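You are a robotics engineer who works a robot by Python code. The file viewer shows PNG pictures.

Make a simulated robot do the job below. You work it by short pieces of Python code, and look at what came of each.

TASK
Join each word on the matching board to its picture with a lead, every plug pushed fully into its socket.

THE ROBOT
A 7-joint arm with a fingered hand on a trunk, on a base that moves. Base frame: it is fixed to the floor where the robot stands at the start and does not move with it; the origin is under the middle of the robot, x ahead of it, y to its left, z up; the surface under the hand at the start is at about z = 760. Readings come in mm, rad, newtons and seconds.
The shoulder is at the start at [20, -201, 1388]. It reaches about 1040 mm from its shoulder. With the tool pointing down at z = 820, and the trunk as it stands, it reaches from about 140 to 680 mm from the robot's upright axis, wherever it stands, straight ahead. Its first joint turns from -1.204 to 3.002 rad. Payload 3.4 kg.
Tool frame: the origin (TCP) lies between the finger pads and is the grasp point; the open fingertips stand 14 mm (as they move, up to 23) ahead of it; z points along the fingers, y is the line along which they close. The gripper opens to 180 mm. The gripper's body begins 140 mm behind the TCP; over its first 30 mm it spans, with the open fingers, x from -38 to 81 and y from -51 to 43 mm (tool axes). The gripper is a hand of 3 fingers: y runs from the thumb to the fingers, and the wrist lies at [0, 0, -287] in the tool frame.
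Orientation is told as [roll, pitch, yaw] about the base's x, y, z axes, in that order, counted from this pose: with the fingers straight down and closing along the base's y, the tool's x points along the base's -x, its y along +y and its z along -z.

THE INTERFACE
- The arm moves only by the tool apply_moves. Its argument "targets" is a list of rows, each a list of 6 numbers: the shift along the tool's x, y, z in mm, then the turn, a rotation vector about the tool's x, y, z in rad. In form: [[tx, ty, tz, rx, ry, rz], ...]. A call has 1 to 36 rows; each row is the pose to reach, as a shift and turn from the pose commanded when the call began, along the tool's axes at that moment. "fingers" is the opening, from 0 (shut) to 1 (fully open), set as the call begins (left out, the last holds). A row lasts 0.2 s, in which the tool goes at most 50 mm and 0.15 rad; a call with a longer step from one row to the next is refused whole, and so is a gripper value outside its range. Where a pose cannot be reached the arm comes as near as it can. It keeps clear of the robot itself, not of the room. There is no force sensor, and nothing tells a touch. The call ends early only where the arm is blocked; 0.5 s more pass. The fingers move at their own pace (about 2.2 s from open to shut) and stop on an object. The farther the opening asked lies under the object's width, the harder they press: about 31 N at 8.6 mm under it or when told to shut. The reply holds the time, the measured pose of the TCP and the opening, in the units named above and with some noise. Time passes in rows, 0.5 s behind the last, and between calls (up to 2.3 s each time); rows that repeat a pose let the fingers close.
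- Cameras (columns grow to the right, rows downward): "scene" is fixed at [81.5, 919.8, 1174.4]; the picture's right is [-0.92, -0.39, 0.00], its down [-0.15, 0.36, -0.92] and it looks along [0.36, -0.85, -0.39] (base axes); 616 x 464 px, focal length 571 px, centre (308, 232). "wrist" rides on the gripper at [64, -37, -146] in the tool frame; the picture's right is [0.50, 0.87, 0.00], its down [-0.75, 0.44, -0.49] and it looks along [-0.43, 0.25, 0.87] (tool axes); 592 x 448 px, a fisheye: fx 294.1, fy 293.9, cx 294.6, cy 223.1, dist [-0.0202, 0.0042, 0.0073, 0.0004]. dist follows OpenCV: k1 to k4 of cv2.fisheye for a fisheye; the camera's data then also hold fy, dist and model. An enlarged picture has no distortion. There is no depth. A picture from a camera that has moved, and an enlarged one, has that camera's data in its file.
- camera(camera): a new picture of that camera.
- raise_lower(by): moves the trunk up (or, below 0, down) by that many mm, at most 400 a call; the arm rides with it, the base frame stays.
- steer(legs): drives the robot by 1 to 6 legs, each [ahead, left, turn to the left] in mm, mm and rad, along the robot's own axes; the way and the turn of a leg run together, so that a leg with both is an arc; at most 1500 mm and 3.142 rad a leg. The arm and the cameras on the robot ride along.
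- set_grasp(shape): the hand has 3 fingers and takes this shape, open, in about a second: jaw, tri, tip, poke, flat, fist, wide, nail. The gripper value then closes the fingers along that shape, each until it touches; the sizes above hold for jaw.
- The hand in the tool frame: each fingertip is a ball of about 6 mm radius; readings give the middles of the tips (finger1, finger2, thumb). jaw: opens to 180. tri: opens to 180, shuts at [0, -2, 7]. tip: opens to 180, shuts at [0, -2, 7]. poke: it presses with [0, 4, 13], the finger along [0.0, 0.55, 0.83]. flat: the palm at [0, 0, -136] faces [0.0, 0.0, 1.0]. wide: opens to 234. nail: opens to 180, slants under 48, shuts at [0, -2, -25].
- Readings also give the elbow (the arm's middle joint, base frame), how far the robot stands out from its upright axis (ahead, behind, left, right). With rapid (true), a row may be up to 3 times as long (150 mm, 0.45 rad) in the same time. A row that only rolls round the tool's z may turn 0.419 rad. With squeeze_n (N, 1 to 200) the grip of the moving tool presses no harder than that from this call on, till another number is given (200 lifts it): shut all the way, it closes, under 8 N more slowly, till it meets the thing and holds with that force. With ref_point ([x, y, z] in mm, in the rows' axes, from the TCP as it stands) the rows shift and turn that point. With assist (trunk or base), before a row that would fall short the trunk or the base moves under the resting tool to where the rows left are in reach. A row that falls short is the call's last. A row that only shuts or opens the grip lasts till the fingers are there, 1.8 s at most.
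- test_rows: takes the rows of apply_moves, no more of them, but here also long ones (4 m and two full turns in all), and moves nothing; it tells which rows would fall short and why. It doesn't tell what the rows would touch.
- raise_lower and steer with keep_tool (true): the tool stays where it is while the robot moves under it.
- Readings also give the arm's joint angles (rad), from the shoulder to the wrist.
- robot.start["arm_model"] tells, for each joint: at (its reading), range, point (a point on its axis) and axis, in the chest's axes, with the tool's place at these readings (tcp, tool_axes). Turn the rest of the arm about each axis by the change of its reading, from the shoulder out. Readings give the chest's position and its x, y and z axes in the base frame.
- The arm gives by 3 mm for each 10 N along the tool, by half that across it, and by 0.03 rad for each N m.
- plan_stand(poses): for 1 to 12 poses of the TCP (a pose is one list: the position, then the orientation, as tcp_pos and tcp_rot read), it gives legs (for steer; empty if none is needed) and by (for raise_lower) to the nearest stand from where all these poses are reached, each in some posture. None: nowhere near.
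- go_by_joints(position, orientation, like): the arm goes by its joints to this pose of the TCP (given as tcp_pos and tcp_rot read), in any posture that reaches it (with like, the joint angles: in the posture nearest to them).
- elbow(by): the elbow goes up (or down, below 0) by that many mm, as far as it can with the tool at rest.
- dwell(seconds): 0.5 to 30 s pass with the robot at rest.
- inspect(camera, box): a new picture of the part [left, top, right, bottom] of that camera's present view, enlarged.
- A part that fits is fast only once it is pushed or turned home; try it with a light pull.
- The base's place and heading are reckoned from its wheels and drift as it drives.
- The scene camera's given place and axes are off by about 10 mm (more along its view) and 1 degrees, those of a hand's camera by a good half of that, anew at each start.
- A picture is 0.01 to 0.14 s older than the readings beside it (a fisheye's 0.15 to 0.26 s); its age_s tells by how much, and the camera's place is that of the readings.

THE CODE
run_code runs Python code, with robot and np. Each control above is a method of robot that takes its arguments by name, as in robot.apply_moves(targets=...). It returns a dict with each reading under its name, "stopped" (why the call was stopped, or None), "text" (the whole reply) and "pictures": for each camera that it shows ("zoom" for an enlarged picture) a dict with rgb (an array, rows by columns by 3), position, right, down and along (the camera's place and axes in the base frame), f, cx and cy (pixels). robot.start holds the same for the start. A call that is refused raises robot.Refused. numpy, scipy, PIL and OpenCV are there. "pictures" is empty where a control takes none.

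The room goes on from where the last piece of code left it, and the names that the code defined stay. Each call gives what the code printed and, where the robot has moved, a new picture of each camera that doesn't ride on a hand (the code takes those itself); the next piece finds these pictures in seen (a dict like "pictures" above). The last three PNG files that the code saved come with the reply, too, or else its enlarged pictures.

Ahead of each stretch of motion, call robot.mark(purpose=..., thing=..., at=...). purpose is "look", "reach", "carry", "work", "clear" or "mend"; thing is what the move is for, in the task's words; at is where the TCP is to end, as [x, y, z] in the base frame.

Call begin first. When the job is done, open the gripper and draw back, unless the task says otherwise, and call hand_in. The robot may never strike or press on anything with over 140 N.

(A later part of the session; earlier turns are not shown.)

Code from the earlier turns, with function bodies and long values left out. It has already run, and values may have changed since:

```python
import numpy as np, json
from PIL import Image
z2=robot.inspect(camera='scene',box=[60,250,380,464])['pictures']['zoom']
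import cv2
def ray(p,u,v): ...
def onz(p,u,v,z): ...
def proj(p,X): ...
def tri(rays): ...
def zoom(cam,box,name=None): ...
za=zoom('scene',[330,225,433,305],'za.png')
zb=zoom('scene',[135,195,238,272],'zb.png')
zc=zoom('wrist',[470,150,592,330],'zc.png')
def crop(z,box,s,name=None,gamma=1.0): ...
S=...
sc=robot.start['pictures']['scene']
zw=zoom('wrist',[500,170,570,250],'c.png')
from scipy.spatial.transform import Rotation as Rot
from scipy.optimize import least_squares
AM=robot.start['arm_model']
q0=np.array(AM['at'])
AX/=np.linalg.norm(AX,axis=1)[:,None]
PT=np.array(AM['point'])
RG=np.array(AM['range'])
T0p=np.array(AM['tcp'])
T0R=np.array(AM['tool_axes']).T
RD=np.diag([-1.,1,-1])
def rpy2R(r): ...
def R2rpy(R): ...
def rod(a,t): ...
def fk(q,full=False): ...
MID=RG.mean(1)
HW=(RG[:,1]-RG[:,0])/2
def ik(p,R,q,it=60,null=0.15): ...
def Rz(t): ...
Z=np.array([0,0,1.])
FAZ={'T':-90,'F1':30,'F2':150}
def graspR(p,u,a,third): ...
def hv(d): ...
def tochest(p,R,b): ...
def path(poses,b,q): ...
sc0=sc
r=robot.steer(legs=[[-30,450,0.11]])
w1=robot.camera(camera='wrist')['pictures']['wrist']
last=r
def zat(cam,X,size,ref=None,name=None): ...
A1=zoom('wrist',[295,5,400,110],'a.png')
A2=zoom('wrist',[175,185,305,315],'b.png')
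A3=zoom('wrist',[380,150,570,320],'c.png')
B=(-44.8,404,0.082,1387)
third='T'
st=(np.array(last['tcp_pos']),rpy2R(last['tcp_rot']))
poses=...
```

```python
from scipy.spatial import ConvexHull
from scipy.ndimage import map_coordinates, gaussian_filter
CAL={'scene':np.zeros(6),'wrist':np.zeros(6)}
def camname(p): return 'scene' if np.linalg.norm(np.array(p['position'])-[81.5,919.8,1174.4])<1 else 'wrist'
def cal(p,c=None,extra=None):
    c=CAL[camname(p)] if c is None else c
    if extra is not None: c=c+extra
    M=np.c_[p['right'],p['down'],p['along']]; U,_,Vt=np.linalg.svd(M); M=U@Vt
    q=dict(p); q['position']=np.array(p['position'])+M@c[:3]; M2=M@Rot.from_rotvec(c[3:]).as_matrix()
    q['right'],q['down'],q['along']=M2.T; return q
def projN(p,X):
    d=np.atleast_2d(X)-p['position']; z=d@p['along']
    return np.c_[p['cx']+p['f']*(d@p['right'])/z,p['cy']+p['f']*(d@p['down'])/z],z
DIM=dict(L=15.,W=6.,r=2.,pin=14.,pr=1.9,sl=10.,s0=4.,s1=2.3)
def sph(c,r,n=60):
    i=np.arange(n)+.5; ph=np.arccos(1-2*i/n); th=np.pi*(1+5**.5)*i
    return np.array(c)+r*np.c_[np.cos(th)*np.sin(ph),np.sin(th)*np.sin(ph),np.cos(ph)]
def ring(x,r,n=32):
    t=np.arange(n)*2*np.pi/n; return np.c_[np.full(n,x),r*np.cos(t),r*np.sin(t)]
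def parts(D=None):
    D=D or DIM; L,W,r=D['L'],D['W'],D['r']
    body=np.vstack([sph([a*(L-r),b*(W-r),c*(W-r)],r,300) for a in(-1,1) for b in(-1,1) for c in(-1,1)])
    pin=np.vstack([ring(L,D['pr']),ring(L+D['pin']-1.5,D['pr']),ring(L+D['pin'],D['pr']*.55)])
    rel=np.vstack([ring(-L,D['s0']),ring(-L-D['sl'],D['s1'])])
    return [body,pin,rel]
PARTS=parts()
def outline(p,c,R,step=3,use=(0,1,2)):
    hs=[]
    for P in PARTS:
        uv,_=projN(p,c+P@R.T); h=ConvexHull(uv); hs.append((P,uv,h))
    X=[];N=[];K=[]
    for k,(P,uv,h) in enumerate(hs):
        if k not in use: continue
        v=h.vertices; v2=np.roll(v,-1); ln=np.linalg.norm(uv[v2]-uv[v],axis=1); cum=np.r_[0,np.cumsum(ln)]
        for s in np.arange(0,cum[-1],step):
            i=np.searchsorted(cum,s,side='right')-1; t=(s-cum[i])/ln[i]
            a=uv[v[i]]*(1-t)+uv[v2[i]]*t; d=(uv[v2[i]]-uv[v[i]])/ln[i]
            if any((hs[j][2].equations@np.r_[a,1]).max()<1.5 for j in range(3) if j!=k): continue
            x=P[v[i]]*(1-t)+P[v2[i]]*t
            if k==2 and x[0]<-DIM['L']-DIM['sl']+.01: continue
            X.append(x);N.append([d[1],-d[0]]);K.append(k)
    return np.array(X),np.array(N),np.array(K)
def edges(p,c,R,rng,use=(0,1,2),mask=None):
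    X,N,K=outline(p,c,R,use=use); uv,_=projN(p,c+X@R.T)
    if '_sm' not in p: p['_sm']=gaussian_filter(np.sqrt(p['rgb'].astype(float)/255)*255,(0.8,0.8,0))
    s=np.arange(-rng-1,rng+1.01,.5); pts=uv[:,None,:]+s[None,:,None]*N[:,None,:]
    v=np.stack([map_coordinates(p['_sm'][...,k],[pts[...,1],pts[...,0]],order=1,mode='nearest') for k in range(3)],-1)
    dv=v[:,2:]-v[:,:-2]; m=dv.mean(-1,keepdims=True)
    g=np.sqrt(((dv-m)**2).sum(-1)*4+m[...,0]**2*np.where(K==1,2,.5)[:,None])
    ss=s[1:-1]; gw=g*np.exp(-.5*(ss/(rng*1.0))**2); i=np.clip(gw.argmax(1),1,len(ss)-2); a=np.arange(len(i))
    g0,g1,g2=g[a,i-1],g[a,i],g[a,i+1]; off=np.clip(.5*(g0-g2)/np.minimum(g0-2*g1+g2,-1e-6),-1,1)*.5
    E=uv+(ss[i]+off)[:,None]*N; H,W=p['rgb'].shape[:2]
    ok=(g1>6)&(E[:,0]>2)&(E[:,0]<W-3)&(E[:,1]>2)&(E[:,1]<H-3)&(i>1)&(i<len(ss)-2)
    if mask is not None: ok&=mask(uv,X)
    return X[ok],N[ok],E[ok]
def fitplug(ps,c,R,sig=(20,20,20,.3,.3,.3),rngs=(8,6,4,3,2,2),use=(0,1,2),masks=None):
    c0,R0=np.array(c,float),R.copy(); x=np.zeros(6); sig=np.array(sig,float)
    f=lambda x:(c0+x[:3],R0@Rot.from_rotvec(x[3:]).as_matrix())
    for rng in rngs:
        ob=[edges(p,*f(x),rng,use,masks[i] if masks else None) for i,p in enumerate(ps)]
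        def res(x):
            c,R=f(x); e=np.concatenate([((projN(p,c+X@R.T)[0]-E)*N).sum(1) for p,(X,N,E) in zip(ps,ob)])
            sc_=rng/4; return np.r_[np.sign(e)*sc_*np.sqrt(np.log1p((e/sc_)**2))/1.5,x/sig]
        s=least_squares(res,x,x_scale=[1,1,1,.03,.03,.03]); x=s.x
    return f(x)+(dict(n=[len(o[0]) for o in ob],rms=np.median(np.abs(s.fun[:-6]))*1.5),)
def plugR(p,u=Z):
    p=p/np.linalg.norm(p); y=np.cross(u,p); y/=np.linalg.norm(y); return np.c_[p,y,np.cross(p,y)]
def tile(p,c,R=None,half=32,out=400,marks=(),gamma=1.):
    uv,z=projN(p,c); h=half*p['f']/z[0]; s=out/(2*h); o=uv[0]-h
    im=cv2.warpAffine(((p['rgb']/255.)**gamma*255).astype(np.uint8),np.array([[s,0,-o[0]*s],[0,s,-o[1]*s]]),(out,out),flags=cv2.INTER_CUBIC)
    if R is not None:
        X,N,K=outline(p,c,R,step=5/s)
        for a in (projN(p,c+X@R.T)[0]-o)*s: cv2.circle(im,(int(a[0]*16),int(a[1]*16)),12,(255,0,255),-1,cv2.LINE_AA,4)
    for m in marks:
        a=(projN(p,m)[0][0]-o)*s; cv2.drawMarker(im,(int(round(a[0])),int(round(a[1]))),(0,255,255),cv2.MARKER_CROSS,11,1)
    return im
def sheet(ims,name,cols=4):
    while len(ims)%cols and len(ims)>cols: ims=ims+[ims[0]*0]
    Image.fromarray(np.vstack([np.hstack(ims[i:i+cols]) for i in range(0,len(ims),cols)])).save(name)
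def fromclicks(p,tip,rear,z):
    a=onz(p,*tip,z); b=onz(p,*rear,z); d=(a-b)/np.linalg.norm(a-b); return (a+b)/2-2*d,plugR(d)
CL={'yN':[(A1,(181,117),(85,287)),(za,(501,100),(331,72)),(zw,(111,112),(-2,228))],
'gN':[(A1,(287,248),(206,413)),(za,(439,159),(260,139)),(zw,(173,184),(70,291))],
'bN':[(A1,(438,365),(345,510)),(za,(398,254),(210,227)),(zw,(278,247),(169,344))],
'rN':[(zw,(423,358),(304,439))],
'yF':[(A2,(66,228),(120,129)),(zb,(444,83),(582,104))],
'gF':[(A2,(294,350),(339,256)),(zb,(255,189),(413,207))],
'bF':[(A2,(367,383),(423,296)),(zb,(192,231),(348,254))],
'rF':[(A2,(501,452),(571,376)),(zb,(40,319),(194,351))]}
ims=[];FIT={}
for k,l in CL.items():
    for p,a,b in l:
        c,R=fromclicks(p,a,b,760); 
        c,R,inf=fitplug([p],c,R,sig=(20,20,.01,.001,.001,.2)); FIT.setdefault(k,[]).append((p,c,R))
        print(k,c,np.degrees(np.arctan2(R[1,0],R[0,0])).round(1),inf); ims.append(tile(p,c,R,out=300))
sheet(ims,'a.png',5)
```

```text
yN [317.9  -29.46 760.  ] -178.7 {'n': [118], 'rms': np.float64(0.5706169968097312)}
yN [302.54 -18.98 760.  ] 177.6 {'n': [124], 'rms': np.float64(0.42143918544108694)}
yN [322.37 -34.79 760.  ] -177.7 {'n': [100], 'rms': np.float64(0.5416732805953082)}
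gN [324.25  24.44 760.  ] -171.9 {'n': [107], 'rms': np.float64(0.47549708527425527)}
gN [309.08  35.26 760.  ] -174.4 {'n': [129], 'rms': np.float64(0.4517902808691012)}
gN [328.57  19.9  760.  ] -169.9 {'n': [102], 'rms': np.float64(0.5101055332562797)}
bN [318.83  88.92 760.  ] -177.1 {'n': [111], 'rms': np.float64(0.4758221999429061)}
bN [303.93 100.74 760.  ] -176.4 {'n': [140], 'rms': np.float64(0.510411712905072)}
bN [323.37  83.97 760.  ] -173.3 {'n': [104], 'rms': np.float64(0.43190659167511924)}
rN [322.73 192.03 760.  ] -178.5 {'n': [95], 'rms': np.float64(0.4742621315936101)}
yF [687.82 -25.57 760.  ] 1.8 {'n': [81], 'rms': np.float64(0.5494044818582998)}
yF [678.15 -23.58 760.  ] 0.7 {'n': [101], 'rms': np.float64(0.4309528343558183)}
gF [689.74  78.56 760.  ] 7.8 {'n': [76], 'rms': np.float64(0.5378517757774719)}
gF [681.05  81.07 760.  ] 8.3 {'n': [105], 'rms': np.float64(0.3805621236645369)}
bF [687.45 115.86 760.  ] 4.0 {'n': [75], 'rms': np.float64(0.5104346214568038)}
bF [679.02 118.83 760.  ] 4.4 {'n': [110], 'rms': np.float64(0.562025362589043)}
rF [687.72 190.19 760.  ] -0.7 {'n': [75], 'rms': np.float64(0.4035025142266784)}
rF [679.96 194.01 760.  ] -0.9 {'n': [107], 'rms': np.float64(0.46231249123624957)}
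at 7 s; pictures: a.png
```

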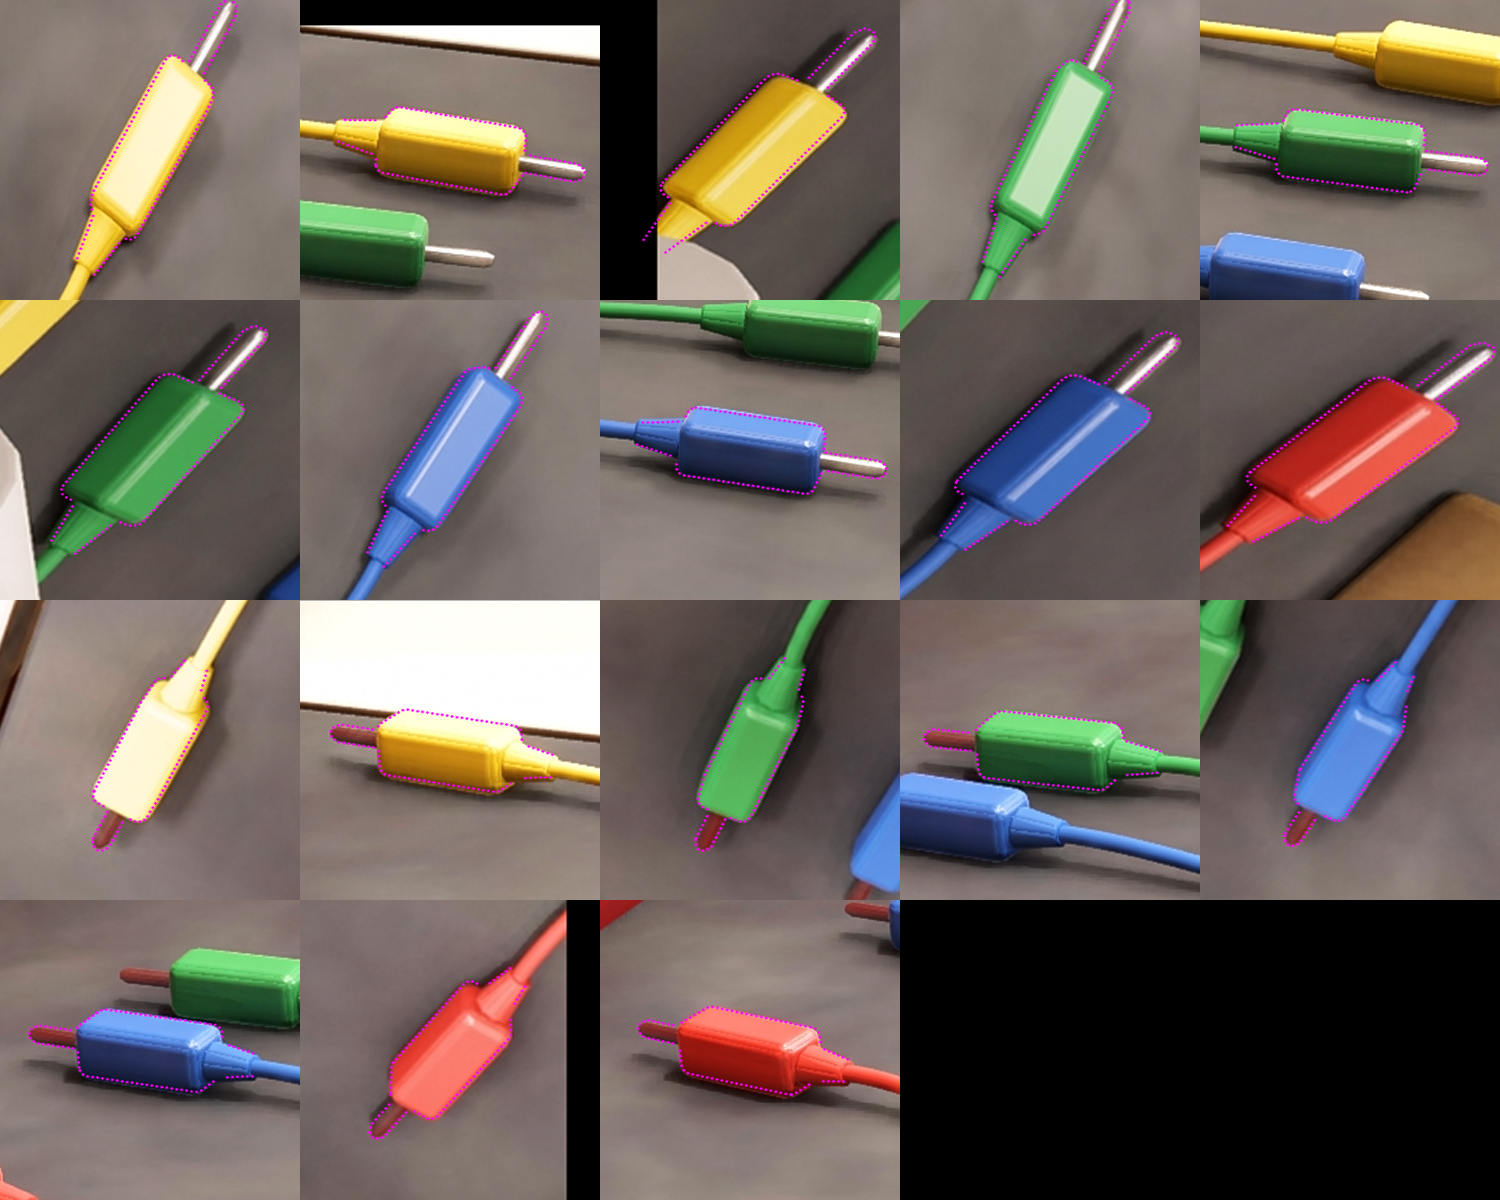

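```python
def findsock(p,X,search=True,r0=11.3):
    X=np.array(X,float)
    if '_sm' not in p: p['_sm']=gaussian_filter(np.sqrt(p['rgb'].astype(float)/255)*255,(0.8,0.8,0))
    def samp(P):
        uv,_=projN(p,P.reshape(-1,3)); 
        return np.stack([map_coordinates(p['_sm'][...,k],[uv[:,1],uv[:,0]],order=1,cval=255) for k in range(3)],-1).reshape(P.shape)
    if search:
        g=np.arange(-35,35.1,.5); P=X+np.stack(list(np.meshgrid(g,g))+[np.zeros((len(g),len(g)))],-1); v=samp(P)
        y=((v[...,0]-v[...,2]>35)&(v[...,1]-v[...,2]>25)).astype(np.float32)
        kk=np.hypot(*np.meshgrid(np.arange(-30,31)*.5,np.arange(-30,31)*.5)); K=((kk<r0)*1.-((kk>r0+1)&(kk<15))*1.).astype(np.float32)
        s=cv2.filter2D(y,-1,K,borderType=cv2.BORDER_CONSTANT); i,j=np.unravel_index(s.argmax(),s.shape); X=P[i,j].copy()
    th=np.arange(90)*2*np.pi/90; D=np.c_[np.cos(th),np.sin(th),0*th]; 
    for w in (2.5,1.5,1.2):
        rr=np.arange(r0-w,r0+w,.05); v=samp(X+rr[None,:,None]*D[:,None,:])[...,0]
        i=v.argmin(1); dep=np.minimum(v[:,0],v[:,-1])-v.min(1); ok=dep>8
        if ok.sum()<12: return X,0,9,0
        E=X+rr[i][:,None]*D
        s=least_squares(lambda x:np.r_[np.linalg.norm(E[ok,:2]-x[:2],axis=1)-x[2],(x[2]-r0)*.5],[X[0],X[1],r0],loss='cauchy',f_scale=.15); X[:2]=s.x[:2]
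    return X,int((np.abs(s.fun[:-1])<.3).sum()),float(np.median(np.abs(s.fun))),s.x[2]
OBS=[]  # (pic, poseid, name, uv, sigma_px)
def addobs(p,pid,name,X,sg=.5,pc=None):
    uv,z=projN(pc or p,X); OBS.append(({k:v for k,v in p.items() if k not in('rgb','_sm')},pid,name,uv[0],max(sg,0.12*p['f']/z[0])))
for k,l in FIT.items():
    for p,c,R in l: addobs(p,'s' if camname(p)=='scene' else (0 if p is zw else 1),k,c,1.0)
SK=[k for k in S if k[0] in 'wp']
for k in SK:
    X=onz(z2,*S[k][0],795); p=zat('scene',X,103,sc0); X,n,e,r_=findsock(p,X); print(k,X,n,round(e,2),round(r_,2)); addobs(p,'s',k,X)
    X,n,e,r_=findsock(zc,onz(zc,*S[k][1],795)); print('   ',X,n,round(e,2),round(r_,2)); addobs(zc,0,k,X,.7)
for k,uv in dict(p_pot=(122,254),w_box=(383,304),p_sock=(330,348)).items():
    X=onz(A3,*uv,795); p=zat('wrist',X,50,w1); X,n,e,r_=findsock(p,X); print(k,X,n,round(e,2),round(r_,2)); addobs(p,1,k,X)
PTS={}
def ba(verbose=True):
    names=sorted({o[2] for o in OBS}); pids=sorted({o[1] for o in OBS if o[1]!='s'})
    for n in names:
        if n not in PTS:
            o=[o for o in OBS if o[2]==n][0]; PTS[n]=onz(cal(o[0]),*o[3],795 if n[1]=='_' else 760)
    def unpack(x):
        return x[:6],x[6:12],x[12:15],x[15:17],{n:x[17+3*i:20+3*i] for i,n in enumerate(names)},{q:x[17+3*len(names)+6*i:23+3*len(names)+6*i] for i,q in enumerate(pids)}
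    def res(x,rep=False):
        cs,cw,od,zz,P,E=unpack(x); r=[]
        for p,pid,n,uv,sg in OBS:
            X=P[n]
            if pid=='s': q=cal(p,cs)
            else: q=cal(p,cw,E[pid])
            if pid==0: X=Rz(od[2])@X+[od[0],od[1],0]
            r.append((projN(q,X)[0][0]-uv)/sg)
        if rep: return np.array(r)
        r=np.concatenate(r); r=np.sign(r)*np.sqrt(4*np.log1p(r*r/4))
        pr=[cs/[12,12,15,.02,.02,.02],cw/[4,4,6,.01,.01,.01],od/[10,10,.015]]+[E[q]/[.4,.4,.4,.0015,.0015,.0015] for q in pids]
        pr.append([(P[n][2]-zz[0 if n[1]=='_' else 1])/.3 for n in names if n[1] in '_NF'])
        return np.concatenate([r]+pr)
    x0=np.r_[CAL['scene'],CAL['wrist'],0,0,0,795,760,np.concatenate([PTS[n] for n in names]),np.zeros(6*len(pids))]
    s=least_squares(res,x0,x_scale='jac',max_nfev=40); cs,cw,od,zz,P,E=unpack(s.x)
    CAL['scene'],CAL['wrist']=cs.copy(),cw.copy(); PTS.update({k:v.copy() for k,v in P.items()})
    sd=np.sqrt(np.diag(np.linalg.inv(s.jac.T@s.jac))); SD=unpack(sd)
    if verbose:
        print('scene',cs[:3],np.degrees(cs[3:]),'wrist',cw[:3],np.degrees(cw[3:]),'sd',SD[1][:3],np.degrees(SD[1][3:]),'odo',od,'z',zz,SD[3])
        rr=res(s.x,True); print('rms',np.sqrt((rr**2).mean()),[(o[1],o[2],e.round(1)) for o,e in zip(OBS,rr) if np.abs(e).max()>2])
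        for n in names: print(n,P[n],SD[4][n])
    return zz,E
zz,E=ba()
```

```text
w_clock [351.27 309.53 795.  ] 90 0.06 10.69
    [370.38 287.52 795.  ] 0 9 0
p_pot [408.97 318.86 795.  ] 90 0.06 10.66
    [426.99 297.76 795.  ] 0 9 0
w_sock [336.23 394.37 795.  ] 90 0.07 10.72
    [354.97 371.26 795.  ] 0 9 0
p_clock [393.92 403.83 795.  ] 90 0.06 10.69
    [411.77 381.15 795.  ] 0 9 0
w_pot [321.2  479.23 795.  ] 90 0.06 10.71
    [339.78 454.37 795.  ] 0 9 0
p_box [378.86 488.81 795.  ] 90 0.04 10.69
    [396.57 465.27 795.  ] 0 9 0
w_box [306.16 564.05 795.  ] 90 0.03 10.73
    [324.53 538.67 795.  ] 0 9 0
p_sock [363.8  573.74 795.  ] 90 0.05 10.7
    [381.19 549.12 795.  ] 0 9 0
p_pot [422.91 305.48 795.  ] 90 0.03 10.58
w_box [320.08 547.36 795.  ] 90 0.06 10.59
p_sock [376.98 558.03 795.  ] 90 0.06 10.56
scene [-5.92 -1.7   3.1 ] [-0.19 -0.25 -0.63] wrist [ 0.35 -0.54 -0.46] [-0.05  0.12 -0.15] sd [3.95 3.85 5.46] [0.17 0.22 0.36] odo [2.79 2.94 0.  ] z [787.26 753.23] [6.93 7.24]
rms 0.1750051333955611 []
bF [691.47 119.22 753.25] [6.06 4.88 7.24]
bN [316.82  90.71 753.16] [4.35 4.08 7.24]
gF [693.87  81.28 753.25] [6.09 4.83 7.24]
gN [322.45  25.13 753.32] [4.37 4.08 7.24]
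p_box [390.17 484.08 787.26] [5.09 6.81 6.93]
p_clock [406.09 398.12 787.23] [4.81 5.98 6.93]
p_pot [421.94 312.34 787.29] [4.59 5.23 6.92]
p_sock [374.2  570.08 787.33] [5.43 7.7  6.93]
rF [691.66 194.86 753.26] [6.09 5.13 7.24]
rN [315.89 200.99 753.23] [4.43 4.58 7.24]
w_box [316.17 559.15 787.22] [5.42 7.58 6.94]
w_clock [363.9  301.52 787.27] [4.52 5.14 6.93]
w_pot [332.13 473.17 787.18] [5.05 6.68 6.93]
w_sock [347.98 387.39 787.29] [4.75 5.86 6.93]
yF [692.24 -24.52 753.16] [6.15 4.92 7.25]
yN [316.3  -29.93 753.24] [4.45 4.22 7.24]
at 7 s; pictures: 032_zoom.png, 033_zoom.png, 034_zoom.png
```

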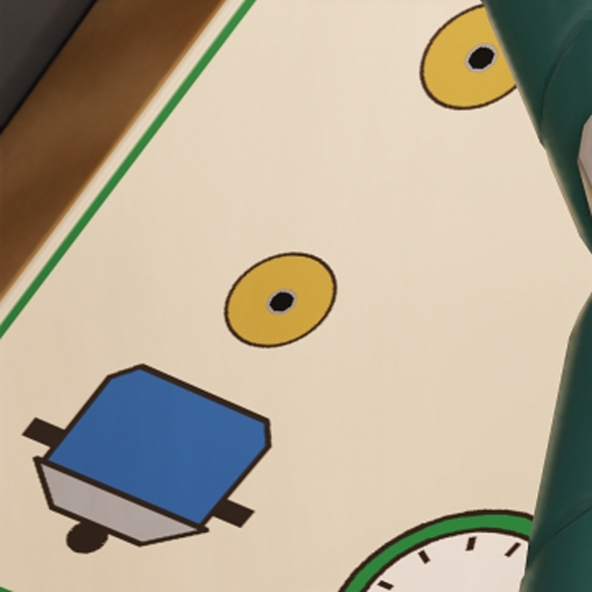

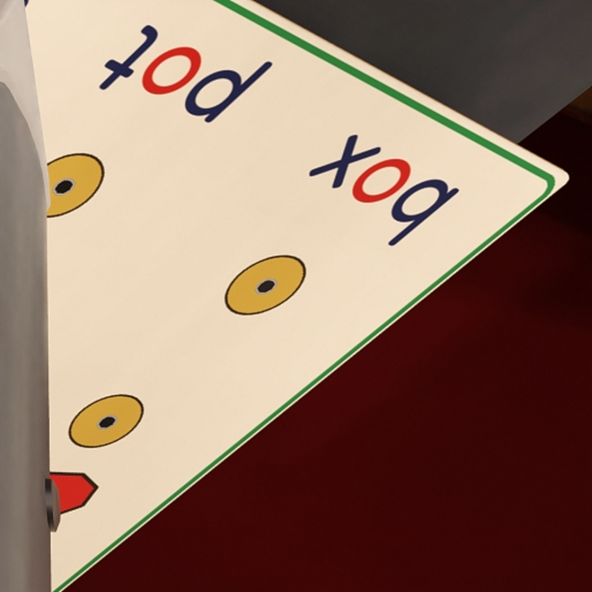

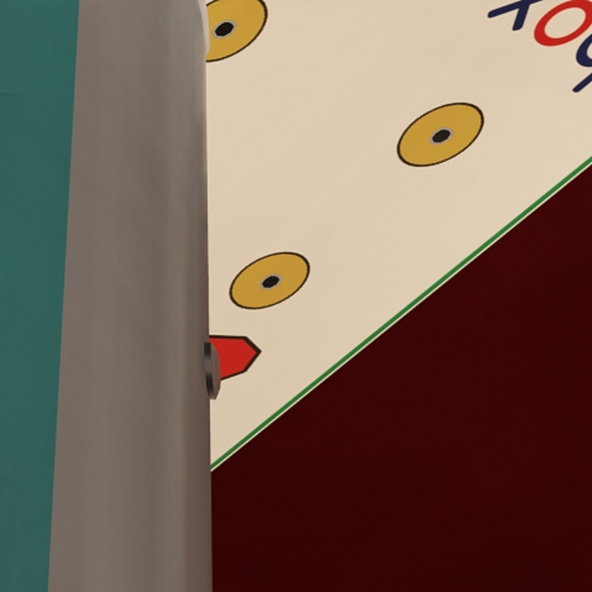

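```python
from scipy.spatial.transform import Slerp
OBS[:]=[o for o in OBS if not(o[1]==0 and o[2][1]=='_')]
def pose(r=None):
    r=r or last; return np.array(r['tcp_pos'],float),rpy2R(r['tcp_rot'])
def rows_for(wps,v=38,w=0.125,ease=True,start=None):
    p0,R0=start or pose(); P=[p0]+[np.array(a,float) for a,_ in wps]; RR=Rot.from_matrix([R0]+[b for _,b in wps])
    d=[max(np.linalg.norm(P[i+1]-P[i])/v,(RR[i+1]*RR[i].inv()).magnitude()/w,1e-3) for i in range(len(P)-1)]
    t=np.r_[0,np.cumsum(d)]; T=t[-1]; sl=Slerp(t,RR)
    if ease and T>2.5:
        n=int(np.ceil(T+1.4)); st=np.ones(n); st[0]=.55; st[-1]=.35; st[-2]=.75
    else: n=max(1,int(np.ceil(T))); st=np.ones(n)
    s=np.minimum(np.cumsum(st)/st.sum()*T,T); P=np.array(P)
    ps=np.stack([np.interp(s,t,P[:,k]) for k in range(3)],1)
    return [list(map(float,np.r_[R0.T@(p-p0),Rot.from_matrix(R0.T@R).as_rotvec()])) for p,R in zip(ps,sl(s).as_matrix())]
def brief(r):
    print('t',r['time'],'pos',r['tcp_pos'],'rot',r['tcp_rot'],'w',r['grip_width'],'tips',r['fingertips'],'q',r['joint angles'],'stopped',r['stopped'])
def go(wps,fingers=None,v=38,w=0.125,hold=0,ease=True,test=True,**kw):
    global last
    rows=rows_for(wps,v,w,ease); rows+= [rows[-1]]*hold
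    if test and len(rows)>3:
        t=robot.test_rows(targets=rows)
        if 'short' in t['text'] and 'no row' not in t['text'].lower() and 'none' not in t['text'].lower(): print('TEST:',t['text']); raise RuntimeError('rows fall short')
    if fingers is not None: kw['fingers']=float(fingers)
    last=robot.apply_moves(targets=rows,**kw); brief(last)
    p,R=pose(); print('   err',p-wps[-1][0],np.degrees(Rot.from_matrix(R@wps[-1][1].T).as_rotvec()),'rows',len(rows)); return last
def mid(a,b,s):
    return a[0]+s*(b[0]-a[0]),Rot.from_rotvec(s*Rot.from_matrix(b[1]@a[1].T).as_rotvec()).as_matrix()@a[1]
pr=hv(182); Rg=graspR(pr,Z,45,'T'); pre=(PTS['rN']-55*pr+[0,0,70],Rg)
m=mid(pose(),pre,.55)
print(robot.test_rows(targets=rows_for([m,pre]))['text'],pre[0],m[0])
```

```text
every row is in reach
fingertips at the last pose, as now bent (base frame): [[396.0, 287.0, 785.0], [402.0, 122.0, 785.0], [297.0, 201.0, 886.0]] [370.86 202.91 823.23] [404.76 124.34 920.55]
at 7 s; pictures: scene
```

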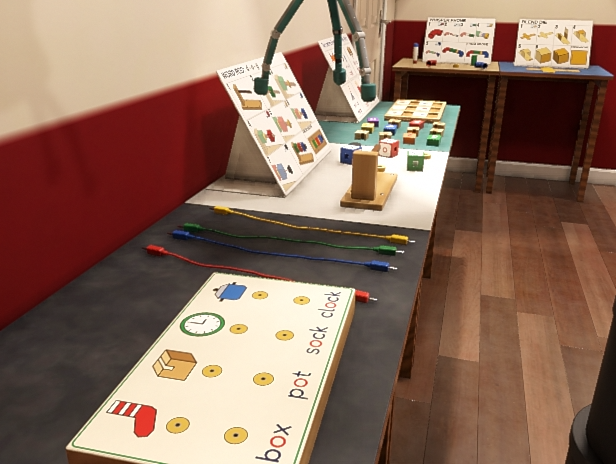

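```python
robot.mark(purpose='reach',thing='red lead, first plug',at=[322,201,757])
go([m],fingers=0.18)
w2=robot.camera(camera='wrist')['pictures']['wrist']; Image.fromarray(w2['rgb']).save('a.png')
zz_=zat('scene',pose()[0]+[20,0,55],260,sc0,'b.png')
```

```text
t 9.6 pos [404.6, 124.3, 920.2] rot [-0.433, 0.169, -0.809] w 31.0 tips [[19.7, 10.8, 8.0], [-19.2, 11.4, 7.8], [0.3, -22.1, 7.7]] q [1.035, 0.888, -1.365, 1.799, 1.442, -1.827, 0.202] stopped None
   err [-0.16 -0.04 -0.35] [ 0.12 -0.18  0.11] rows 10
at 10 s; pictures: scene, a.png, b.png
```

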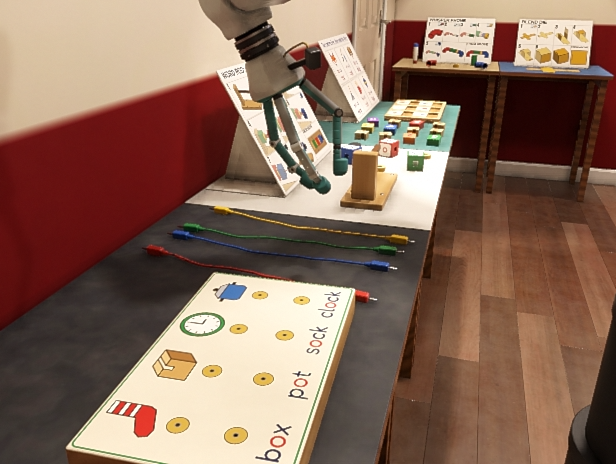

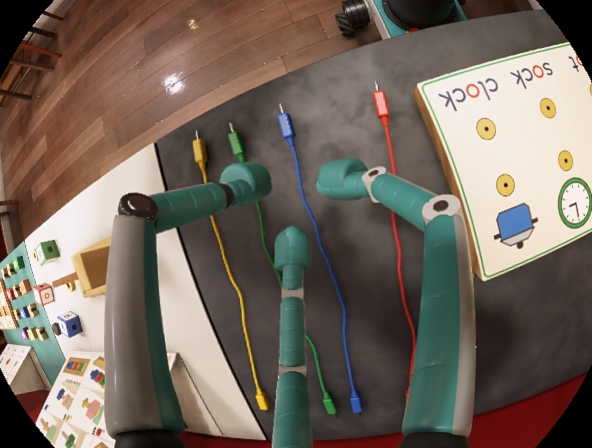

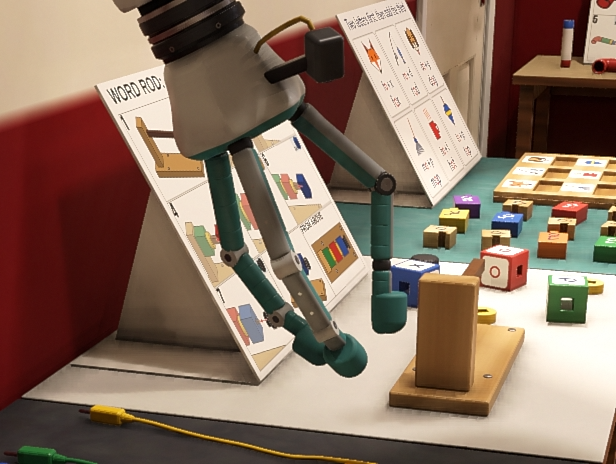

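```python
import glob,os
HEAD={k:np.degrees(np.arctan2(l[0][2][1,0],l[0][2][0,0])) for k,l in FIT.items()}
DIM['pin']=14.5; PARTS=parts()
def fov(ref,X,mm):
    q=cal(ref); return float(np.clip(mm*ref['f']/np.linalg.norm(np.array(X)-q['position']),40 if camname(ref)=='wrist' else 103,300))
def zon(cam,X,mm=90,ref=None):
    ref=ref or (sc0 if cam=='scene' else robot.camera(camera='wrist')['pictures']['wrist'])
    return zat(cam,X,fov(ref,X,mm),cal(ref))
def collect(pid,w,plugs,socks,rng=(14,10,6,4,3,2,2)):
    ims=[]
    for k in plugs:
        p=zon('wrist',PTS[k],120,w); q=cal(p)
        c,R,inf=fitplug([q],PTS[k],plugR(hv(HEAD[k])),sig=(20,20,.01,.001,.001,.1),rngs=rng)
        print(k,c-PTS[k],np.degrees(np.arctan2(R[1,0],R[0,0])).round(1),inf); ims.append(tile(q,c,R,out=300))
        if inf['rms']<.8: addobs(p,pid,k,c,1.0,q)
    for k in socks:
        p=zon('wrist',PTS[k],70,w); q=cal(p); X,n,e,r_=findsock(q,PTS[k],r0=10.8); print(k,X-PTS[k],n,round(e,2),round(r_,2))
        if n>45: addobs(p,pid,k,X,.5,q)
    if ims: sheet(ims,'a.png',4)
collect(2,w2,['rN','bN','gN','yN','yF','gF','bF'],['w_clock','p_pot','w_sock','p_clock'])
zz,E=ba()
```

```text
rN [-2.34 -4.2   0.  ] 178.6 {'n': [74], 'rms': np.float64(0.29460261316762304)}
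bN [-3.13 -2.62 -0.  ] -170.4 {'n': [51], 'rms': np.float64(0.5890321958405258)}
gN [ 2.09  1.7  -0.  ] -170.7 {'n': [49], 'rms': np.float64(0.28785615993477437)}
yN [ 2.57  3.39 -0.  ] -176.9 {'n': [85], 'rms': np.float64(0.562034165709479)}
yF [-4.37  5.45 -0.  ] 1.2 {'n': [64], 'rms': np.float64(0.2203555307616734)}
gF [-1.5  -1.34 -0.  ] 5.4 {'n': [25], 'rms': np.float64(0.34148653672745194)}
bF [-1.16 -1.17 -0.  ] 0.8 {'n': [22], 'rms': np.float64(0.38096210046725987)}
w_clock [-2.51 -6.11  0.  ] 90 0.01 10.85
p_pot [-2.4  -6.03  0.  ] 90 0.04 10.84
w_sock [-2.53 -6.08  0.  ] 90 0.05 10.85
p_clock [-2.55 -5.83  0.  ] 90 0.03 10.83
scene [-0.98 -5.39 -7.7 ] [-0.41 -0.14 -0.5 ] wrist [ 1.   -4.68 -7.95] [ 0.1  -0.09  0.2 ] sd [2.33 2.44 3.46] [0.14 0.15 0.28] odo [ 5.23 12.32 -0.01] z [787.48 752.03] [4.   4.06]
rms 3.9669395617764978 [('s', 'w_clock', array([ 4.8, -0. ])), (2, 'bN', array([ 0. , 15.9])), (2, 'gN', array([-16.6,  -0.9])), (2, 'yN', array([-18.1,  -0.2])), (2, 'yF', array([-14.9,   0.5])), (2, 'gF', array([-0. , -7.4])), (2, 'bF', array([-1.3, -8.7]))]
bF [688.66 115.86 752.15] [2.28 2.2  4.07]
bN [309.1   88.17 752.13] [2.02 1.82 4.05]
gF [691.05  77.1  752.04] [2.32 2.15 4.07]
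gN [314.87  21.78 752.13] [2.09 1.78 4.06]
p_box [385.21 484.7  787.48] [2.66 2.99 4.01]
p_clock [400.83 398.27 787.63] [2.33 2.62 3.98]
p_pot [416.51 311.15 787.28] [2.06 2.24 4.  ]
p_sock [369.54 571.5  787.42] [3.01 3.36 4.01]
rF [689.14 191.88 752.15] [2.25 2.39 4.06]
rN [306.85 200.25 751.92] [2.08 2.02 4.07]
w_box [310.73 560.6  787.32] [3.03 3.34 4.01]
w_clock [357.05 300.5  787.42] [2.11 2.24 4.  ]
w_pot [326.26 473.92 787.48] [2.69 2.99 4.01]
w_sock [341.7  387.75 787.78] [2.38 2.61 3.98]
yF [688.67 -29.63 751.78] [2.49 2.15 4.07]
yN [308.43 -33.85 751.96] [2.21 1.8  4.06]
at 10 s; pictures: a.png
```

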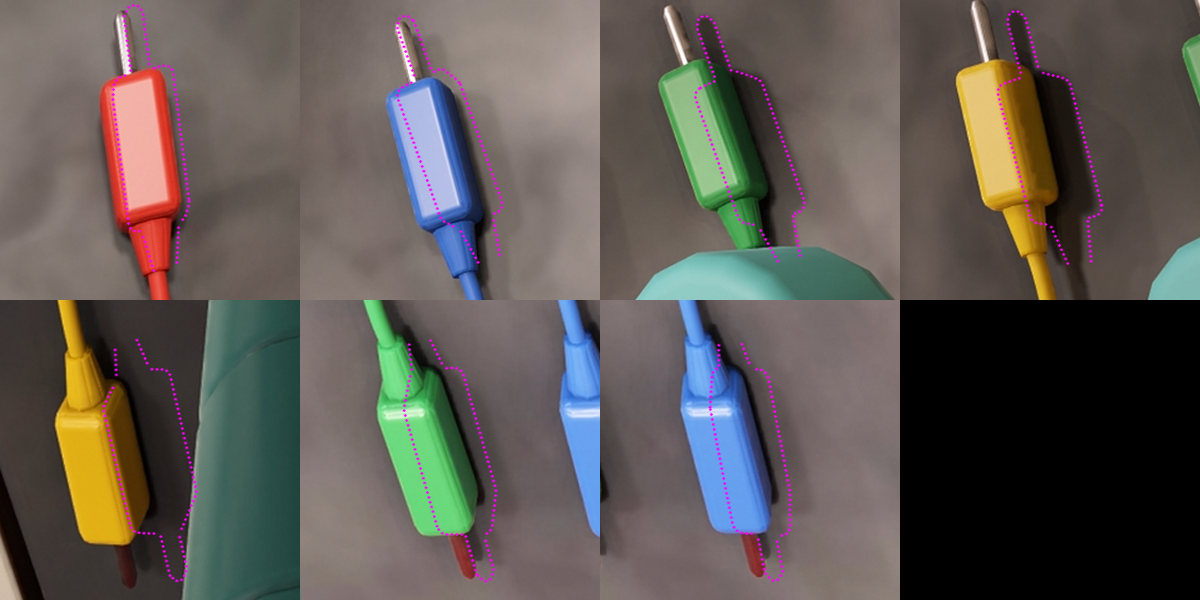

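```python
def cmask(p,col):
    h=cv2.cvtColor(p['rgb'],cv2.COLOR_RGB2HSV).astype(int); H,S_,V=h[...,0]*2,h[...,1],h[...,2]
    lo,hi={'r':(345,375),'y':(35,65),'g':(100,150),'b':(205,235)}[col]
    return (((H-lo)%360<hi-lo)&(S_>55)&(V>35)).astype(np.float32)
def sil(p,c,R,use=(0,2)):
    m=np.zeros(p['rgb'].shape[:2],np.uint8)
    for k in use:
        uv,_=projN(p,c+PARTS[k]@R.T); cv2.fillConvexPoly(m,cv2.convexHull(np.round(uv).astype(np.int32)),1)
    return m
def coarse(p,c,R,col,mm=15,dh=(0,)):
    uv,z=projN(p,c); s=p['f']/z[0]; n=int(mm*s); M=cmask(p,col); best=None
    Mp=cv2.copyMakeBorder(M,n,n,n,n,cv2.BORDER_CONSTANT,value=0)
    for d in dh:
        R2=Rz(np.radians(d))@R; m=sil(p,c,R2); k=int(3*s)*2+1; T=m*2.-cv2.dilate(m,np.ones((k,k),np.uint8))
        sc_=cv2.matchTemplate(Mp,T.astype(np.float32),cv2.TM_CCORR)/max(m.sum(),1); i,j=np.unravel_index(sc_.argmax(),sc_.shape)
        if best is None or sc_.max()>best[0]: best=(sc_.max(),onz(p,uv[0,0]+j-n,uv[0,1]+i-n,c[2]),R2)
    return best[1],best[2],best[0]
def collect(pid,w,plugs,socks):
    ims=[]
    for k in plugs:
        p=zon('wrist',PTS[k],120,w); q=cal(p); c,R,s=coarse(q,PTS[k],plugR(hv(HEAD[k])),k[0])
        c,R,inf=fitplug([q],c,R,sig=(20,20,.01,.001,.001,.1),rngs=(6,4,3,2,2))
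        print(k,c-PTS[k],np.degrees(np.arctan2(R[1,0],R[0,0])).round(1),round(float(s),2),inf); ims.append(tile(q,c,R,out=300))
        if inf['rms']<.9 and s>.6: addobs(p,pid,k,c,1.0,q)
    for k in socks:
        p=zon('wrist',PTS[k],70,w); q=cal(p); X,n,e,r_=findsock(q,PTS[k],r0=10.8); print(k,X-PTS[k],n,round(e,2),round(r_,2))
        if n>45: addobs(p,pid,k,X,.5,q)
    if ims: sheet(ims,'a.png',4)
def cleanz():
    for f in glob.glob('*_zoom.png'): pass
OBS[:]=[o for o in OBS if not(o[1]==2 and o[2][1]!='_')]
collect(2,w2,['rN','bN','gN','yN','yF','gF','bF'],[])
zz,E=ba()
```

```text
rN [-0.67 -1.64 -0.  ] -177.8 0.8 {'n': [116], 'rms': np.float64(0.5949998559293592)}
bN [-2.54 -3.18  0.  ] -176.6 0.73 {'n': [117], 'rms': np.float64(0.397617655486612)}
gN [-3.02 -4.11  0.  ] -171.9 0.92 {'n': [114], 'rms': np.float64(0.373345520828484)}
yN [-3.5  -4.83  0.  ] 179.0 0.87 {'n': [154], 'rms': np.float64(0.5195792936535375)}
yF [ 3.62 -6.58  0.  ] 1.8 0.82 {'n': [122], 'rms': np.float64(0.51832492389984)}
gF [ 3.36 -4.55  0.  ] 9.1 0.85 {'n': [107], 'rms': np.float64(0.4111623226387892)}
bF [ 3.18 -4.23  0.  ] 4.7 0.85 {'n': [117], 'rms': np.float64(0.4389933730559752)}
scene [ 0.93 -7.95 11.2 ] [-0.2  -0.35 -0.67] wrist [ 2.35 -2.05 -4.23] [ 0.04  0.17 -0.26] sd [2.29 2.42 3.4 ] [0.13 0.14 0.27] odo [ 1.86 -1.83 -0.  ] z [794.14 760.47] [3.96 4.01]
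rms 0.24504376925348786 []
bF [683.7  117.6  760.49] [2.2  2.1  4.01]
bN [313.26  88.73 760.45] [1.95 1.81 4.  ]
gF [686.19  80.12 760.5 ] [2.23 2.06 4.02]
gN [318.98  24.04 760.59] [2.01 1.75 4.01]
p_box [385.15 477.79 794.14] [2.58 2.85 3.97]
p_clock [400.97 392.91 794.16] [2.28 2.5  3.95]
p_pot [416.87 308.09 794.18] [2.03 2.17 3.96]
p_sock [369.26 562.71 794.15] [2.9  3.19 3.97]
rF [683.7  192.45 760.5 ] [2.19 2.27 4.01]
rN [311.86 198.05 760.38] [2.   1.99 4.01]
w_box [311.9  551.83 794.06] [2.91 3.18 3.97]
w_clock [359.52 297.28 794.15] [2.06 2.18 3.96]
w_pot [327.74 466.99 794.14] [2.59 2.86 3.97]
w_sock [343.62 382.11 794.16] [2.31 2.5  3.95]
yF [684.67 -24.26 760.39] [2.37 2.03 4.02]
yN [312.92 -30.22 760.45] [2.12 1.76 4.01]
at 10 s; pictures: a.png
```

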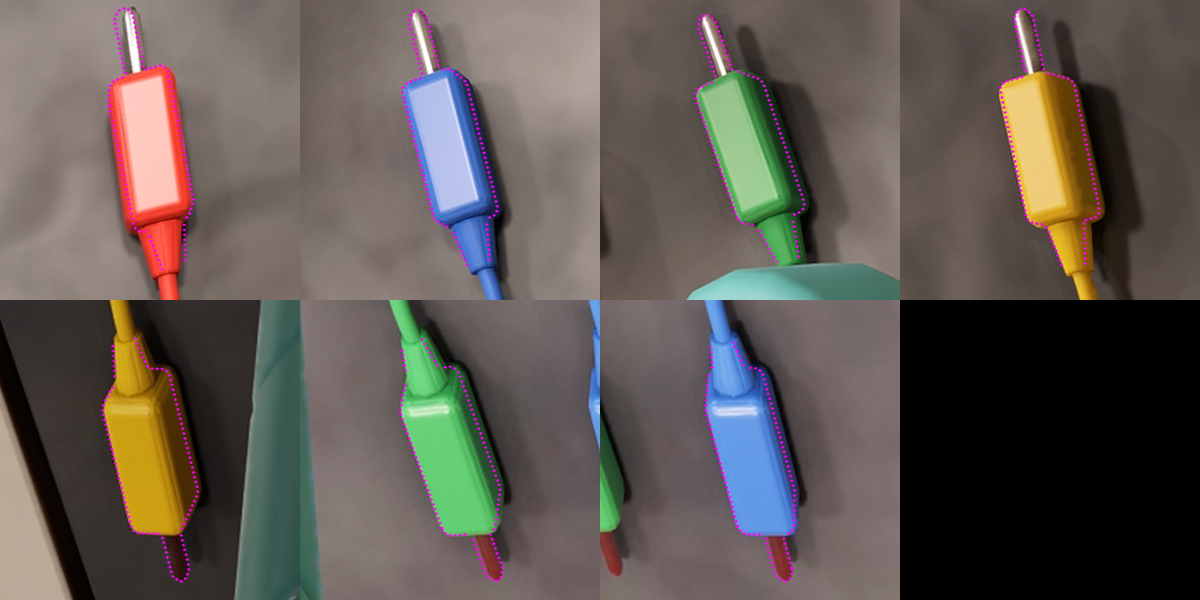

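```python
def totool(p,r=None):
    P,R=pose(r); q=dict(p); q['position']=R.T@(np.array(p['position'])-P)
    for k in('right','down','along'): q[k]=R.T@p[k]
    return q
wt=totool(cal(w2)); print(wt['position'])
def onfinger(pt,uv,az,off):
    o,d=ray(pt,*uv); e=hv(az); n=hv(az+90); s=(off-o@n)/(d@n); X=o+s*d; return np.array([X@e,X[2]])
for uv in [(441,207),(374,174),(325,187)]: print('F1',onfinger(wt,uv,30,-6.5),onfinger(wt,uv,30,0))
for uv in [(135,203),(226,190),(265,183)]: print('T',onfinger(wt,uv,-90,6.5),onfinger(wt,uv,-90,0))
st_=totool(cal(zz_))
for uv in [(386,183),(381,264),(300,108)]: print('T scene',onfinger(st_,uv,-90,6.5),onfinger(st_,uv,-90,0))
cz2=cal(z2); BC=[onz(cz2,*uv,zz[0]) for uv in [(569,127),(297,95),(12,434)]]; print(BC)
print(onz(cal(w2),416,86,zz[0]),onz(cal(w2),420,84,zz[0]),onz(cal(w2),484,279,zz[0]))
zq=zoom('wrist',[210,140,390,320],'a.png')
zr=zon('scene',pose()[0],110); Image.fromarray(zr['rgb']).save('b.png')
```

```text
[  68.41  -36.44 -146.65]
F1 [ 64.16 -65.14] [ 66.7 -56.2]
F1 [ 50.83 -16.9 ] [51.91 -2.67]
F1 [25.44 -3.91] [23.74 11.75]
T [ 64.91 -63.59] [ 67.9  -54.87]
T [ 37.62 -22.17] [37.75 -9.1 ]
T [19.93  8.28] [18.2  24.55]
T scene [ 63.86 -66.97] [ 66.21 -65.58]
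T scene [ 37.53 -23.08] [ 39.67 -21.34]
T scene [  33.88 -134.25] [  35.99 -133.4 ]
[array([304.15, 237.12, 794.14]), array([510.01, 275.6 , 794.14]), array([443.1 , 628.91, 794.14])]
[307.86 234.3  794.14] [306.35 238.91 794.14] [508.33 275.29 794.14]
at 10 s; pictures: a.png, b.png
```

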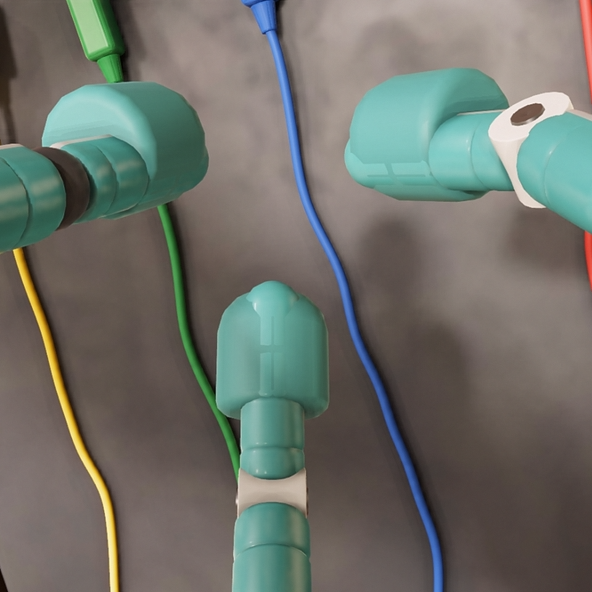

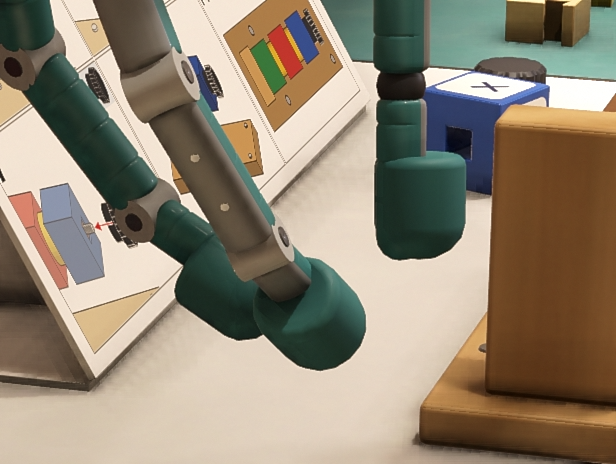

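```python
P_,R_=pose(); tipsW=[P_+R_@np.array(t) for t in last['fingertips']]
cT=zoom('wrist',[210,148,285,223]); cF1=zoom('wrist',[308,140,388,220]); cF2=zoom('wrist',[255,220,330,295])
sheet([cT['rgb'],cF1['rgb'],cF2['rgb']],'a.png',3)
crop(zr,[140,120,490,390],4,'b.png',0.7)
HP2=(P_,R_); r2=last
```

```text
at 10 s; pictures: a.png, b.png
```

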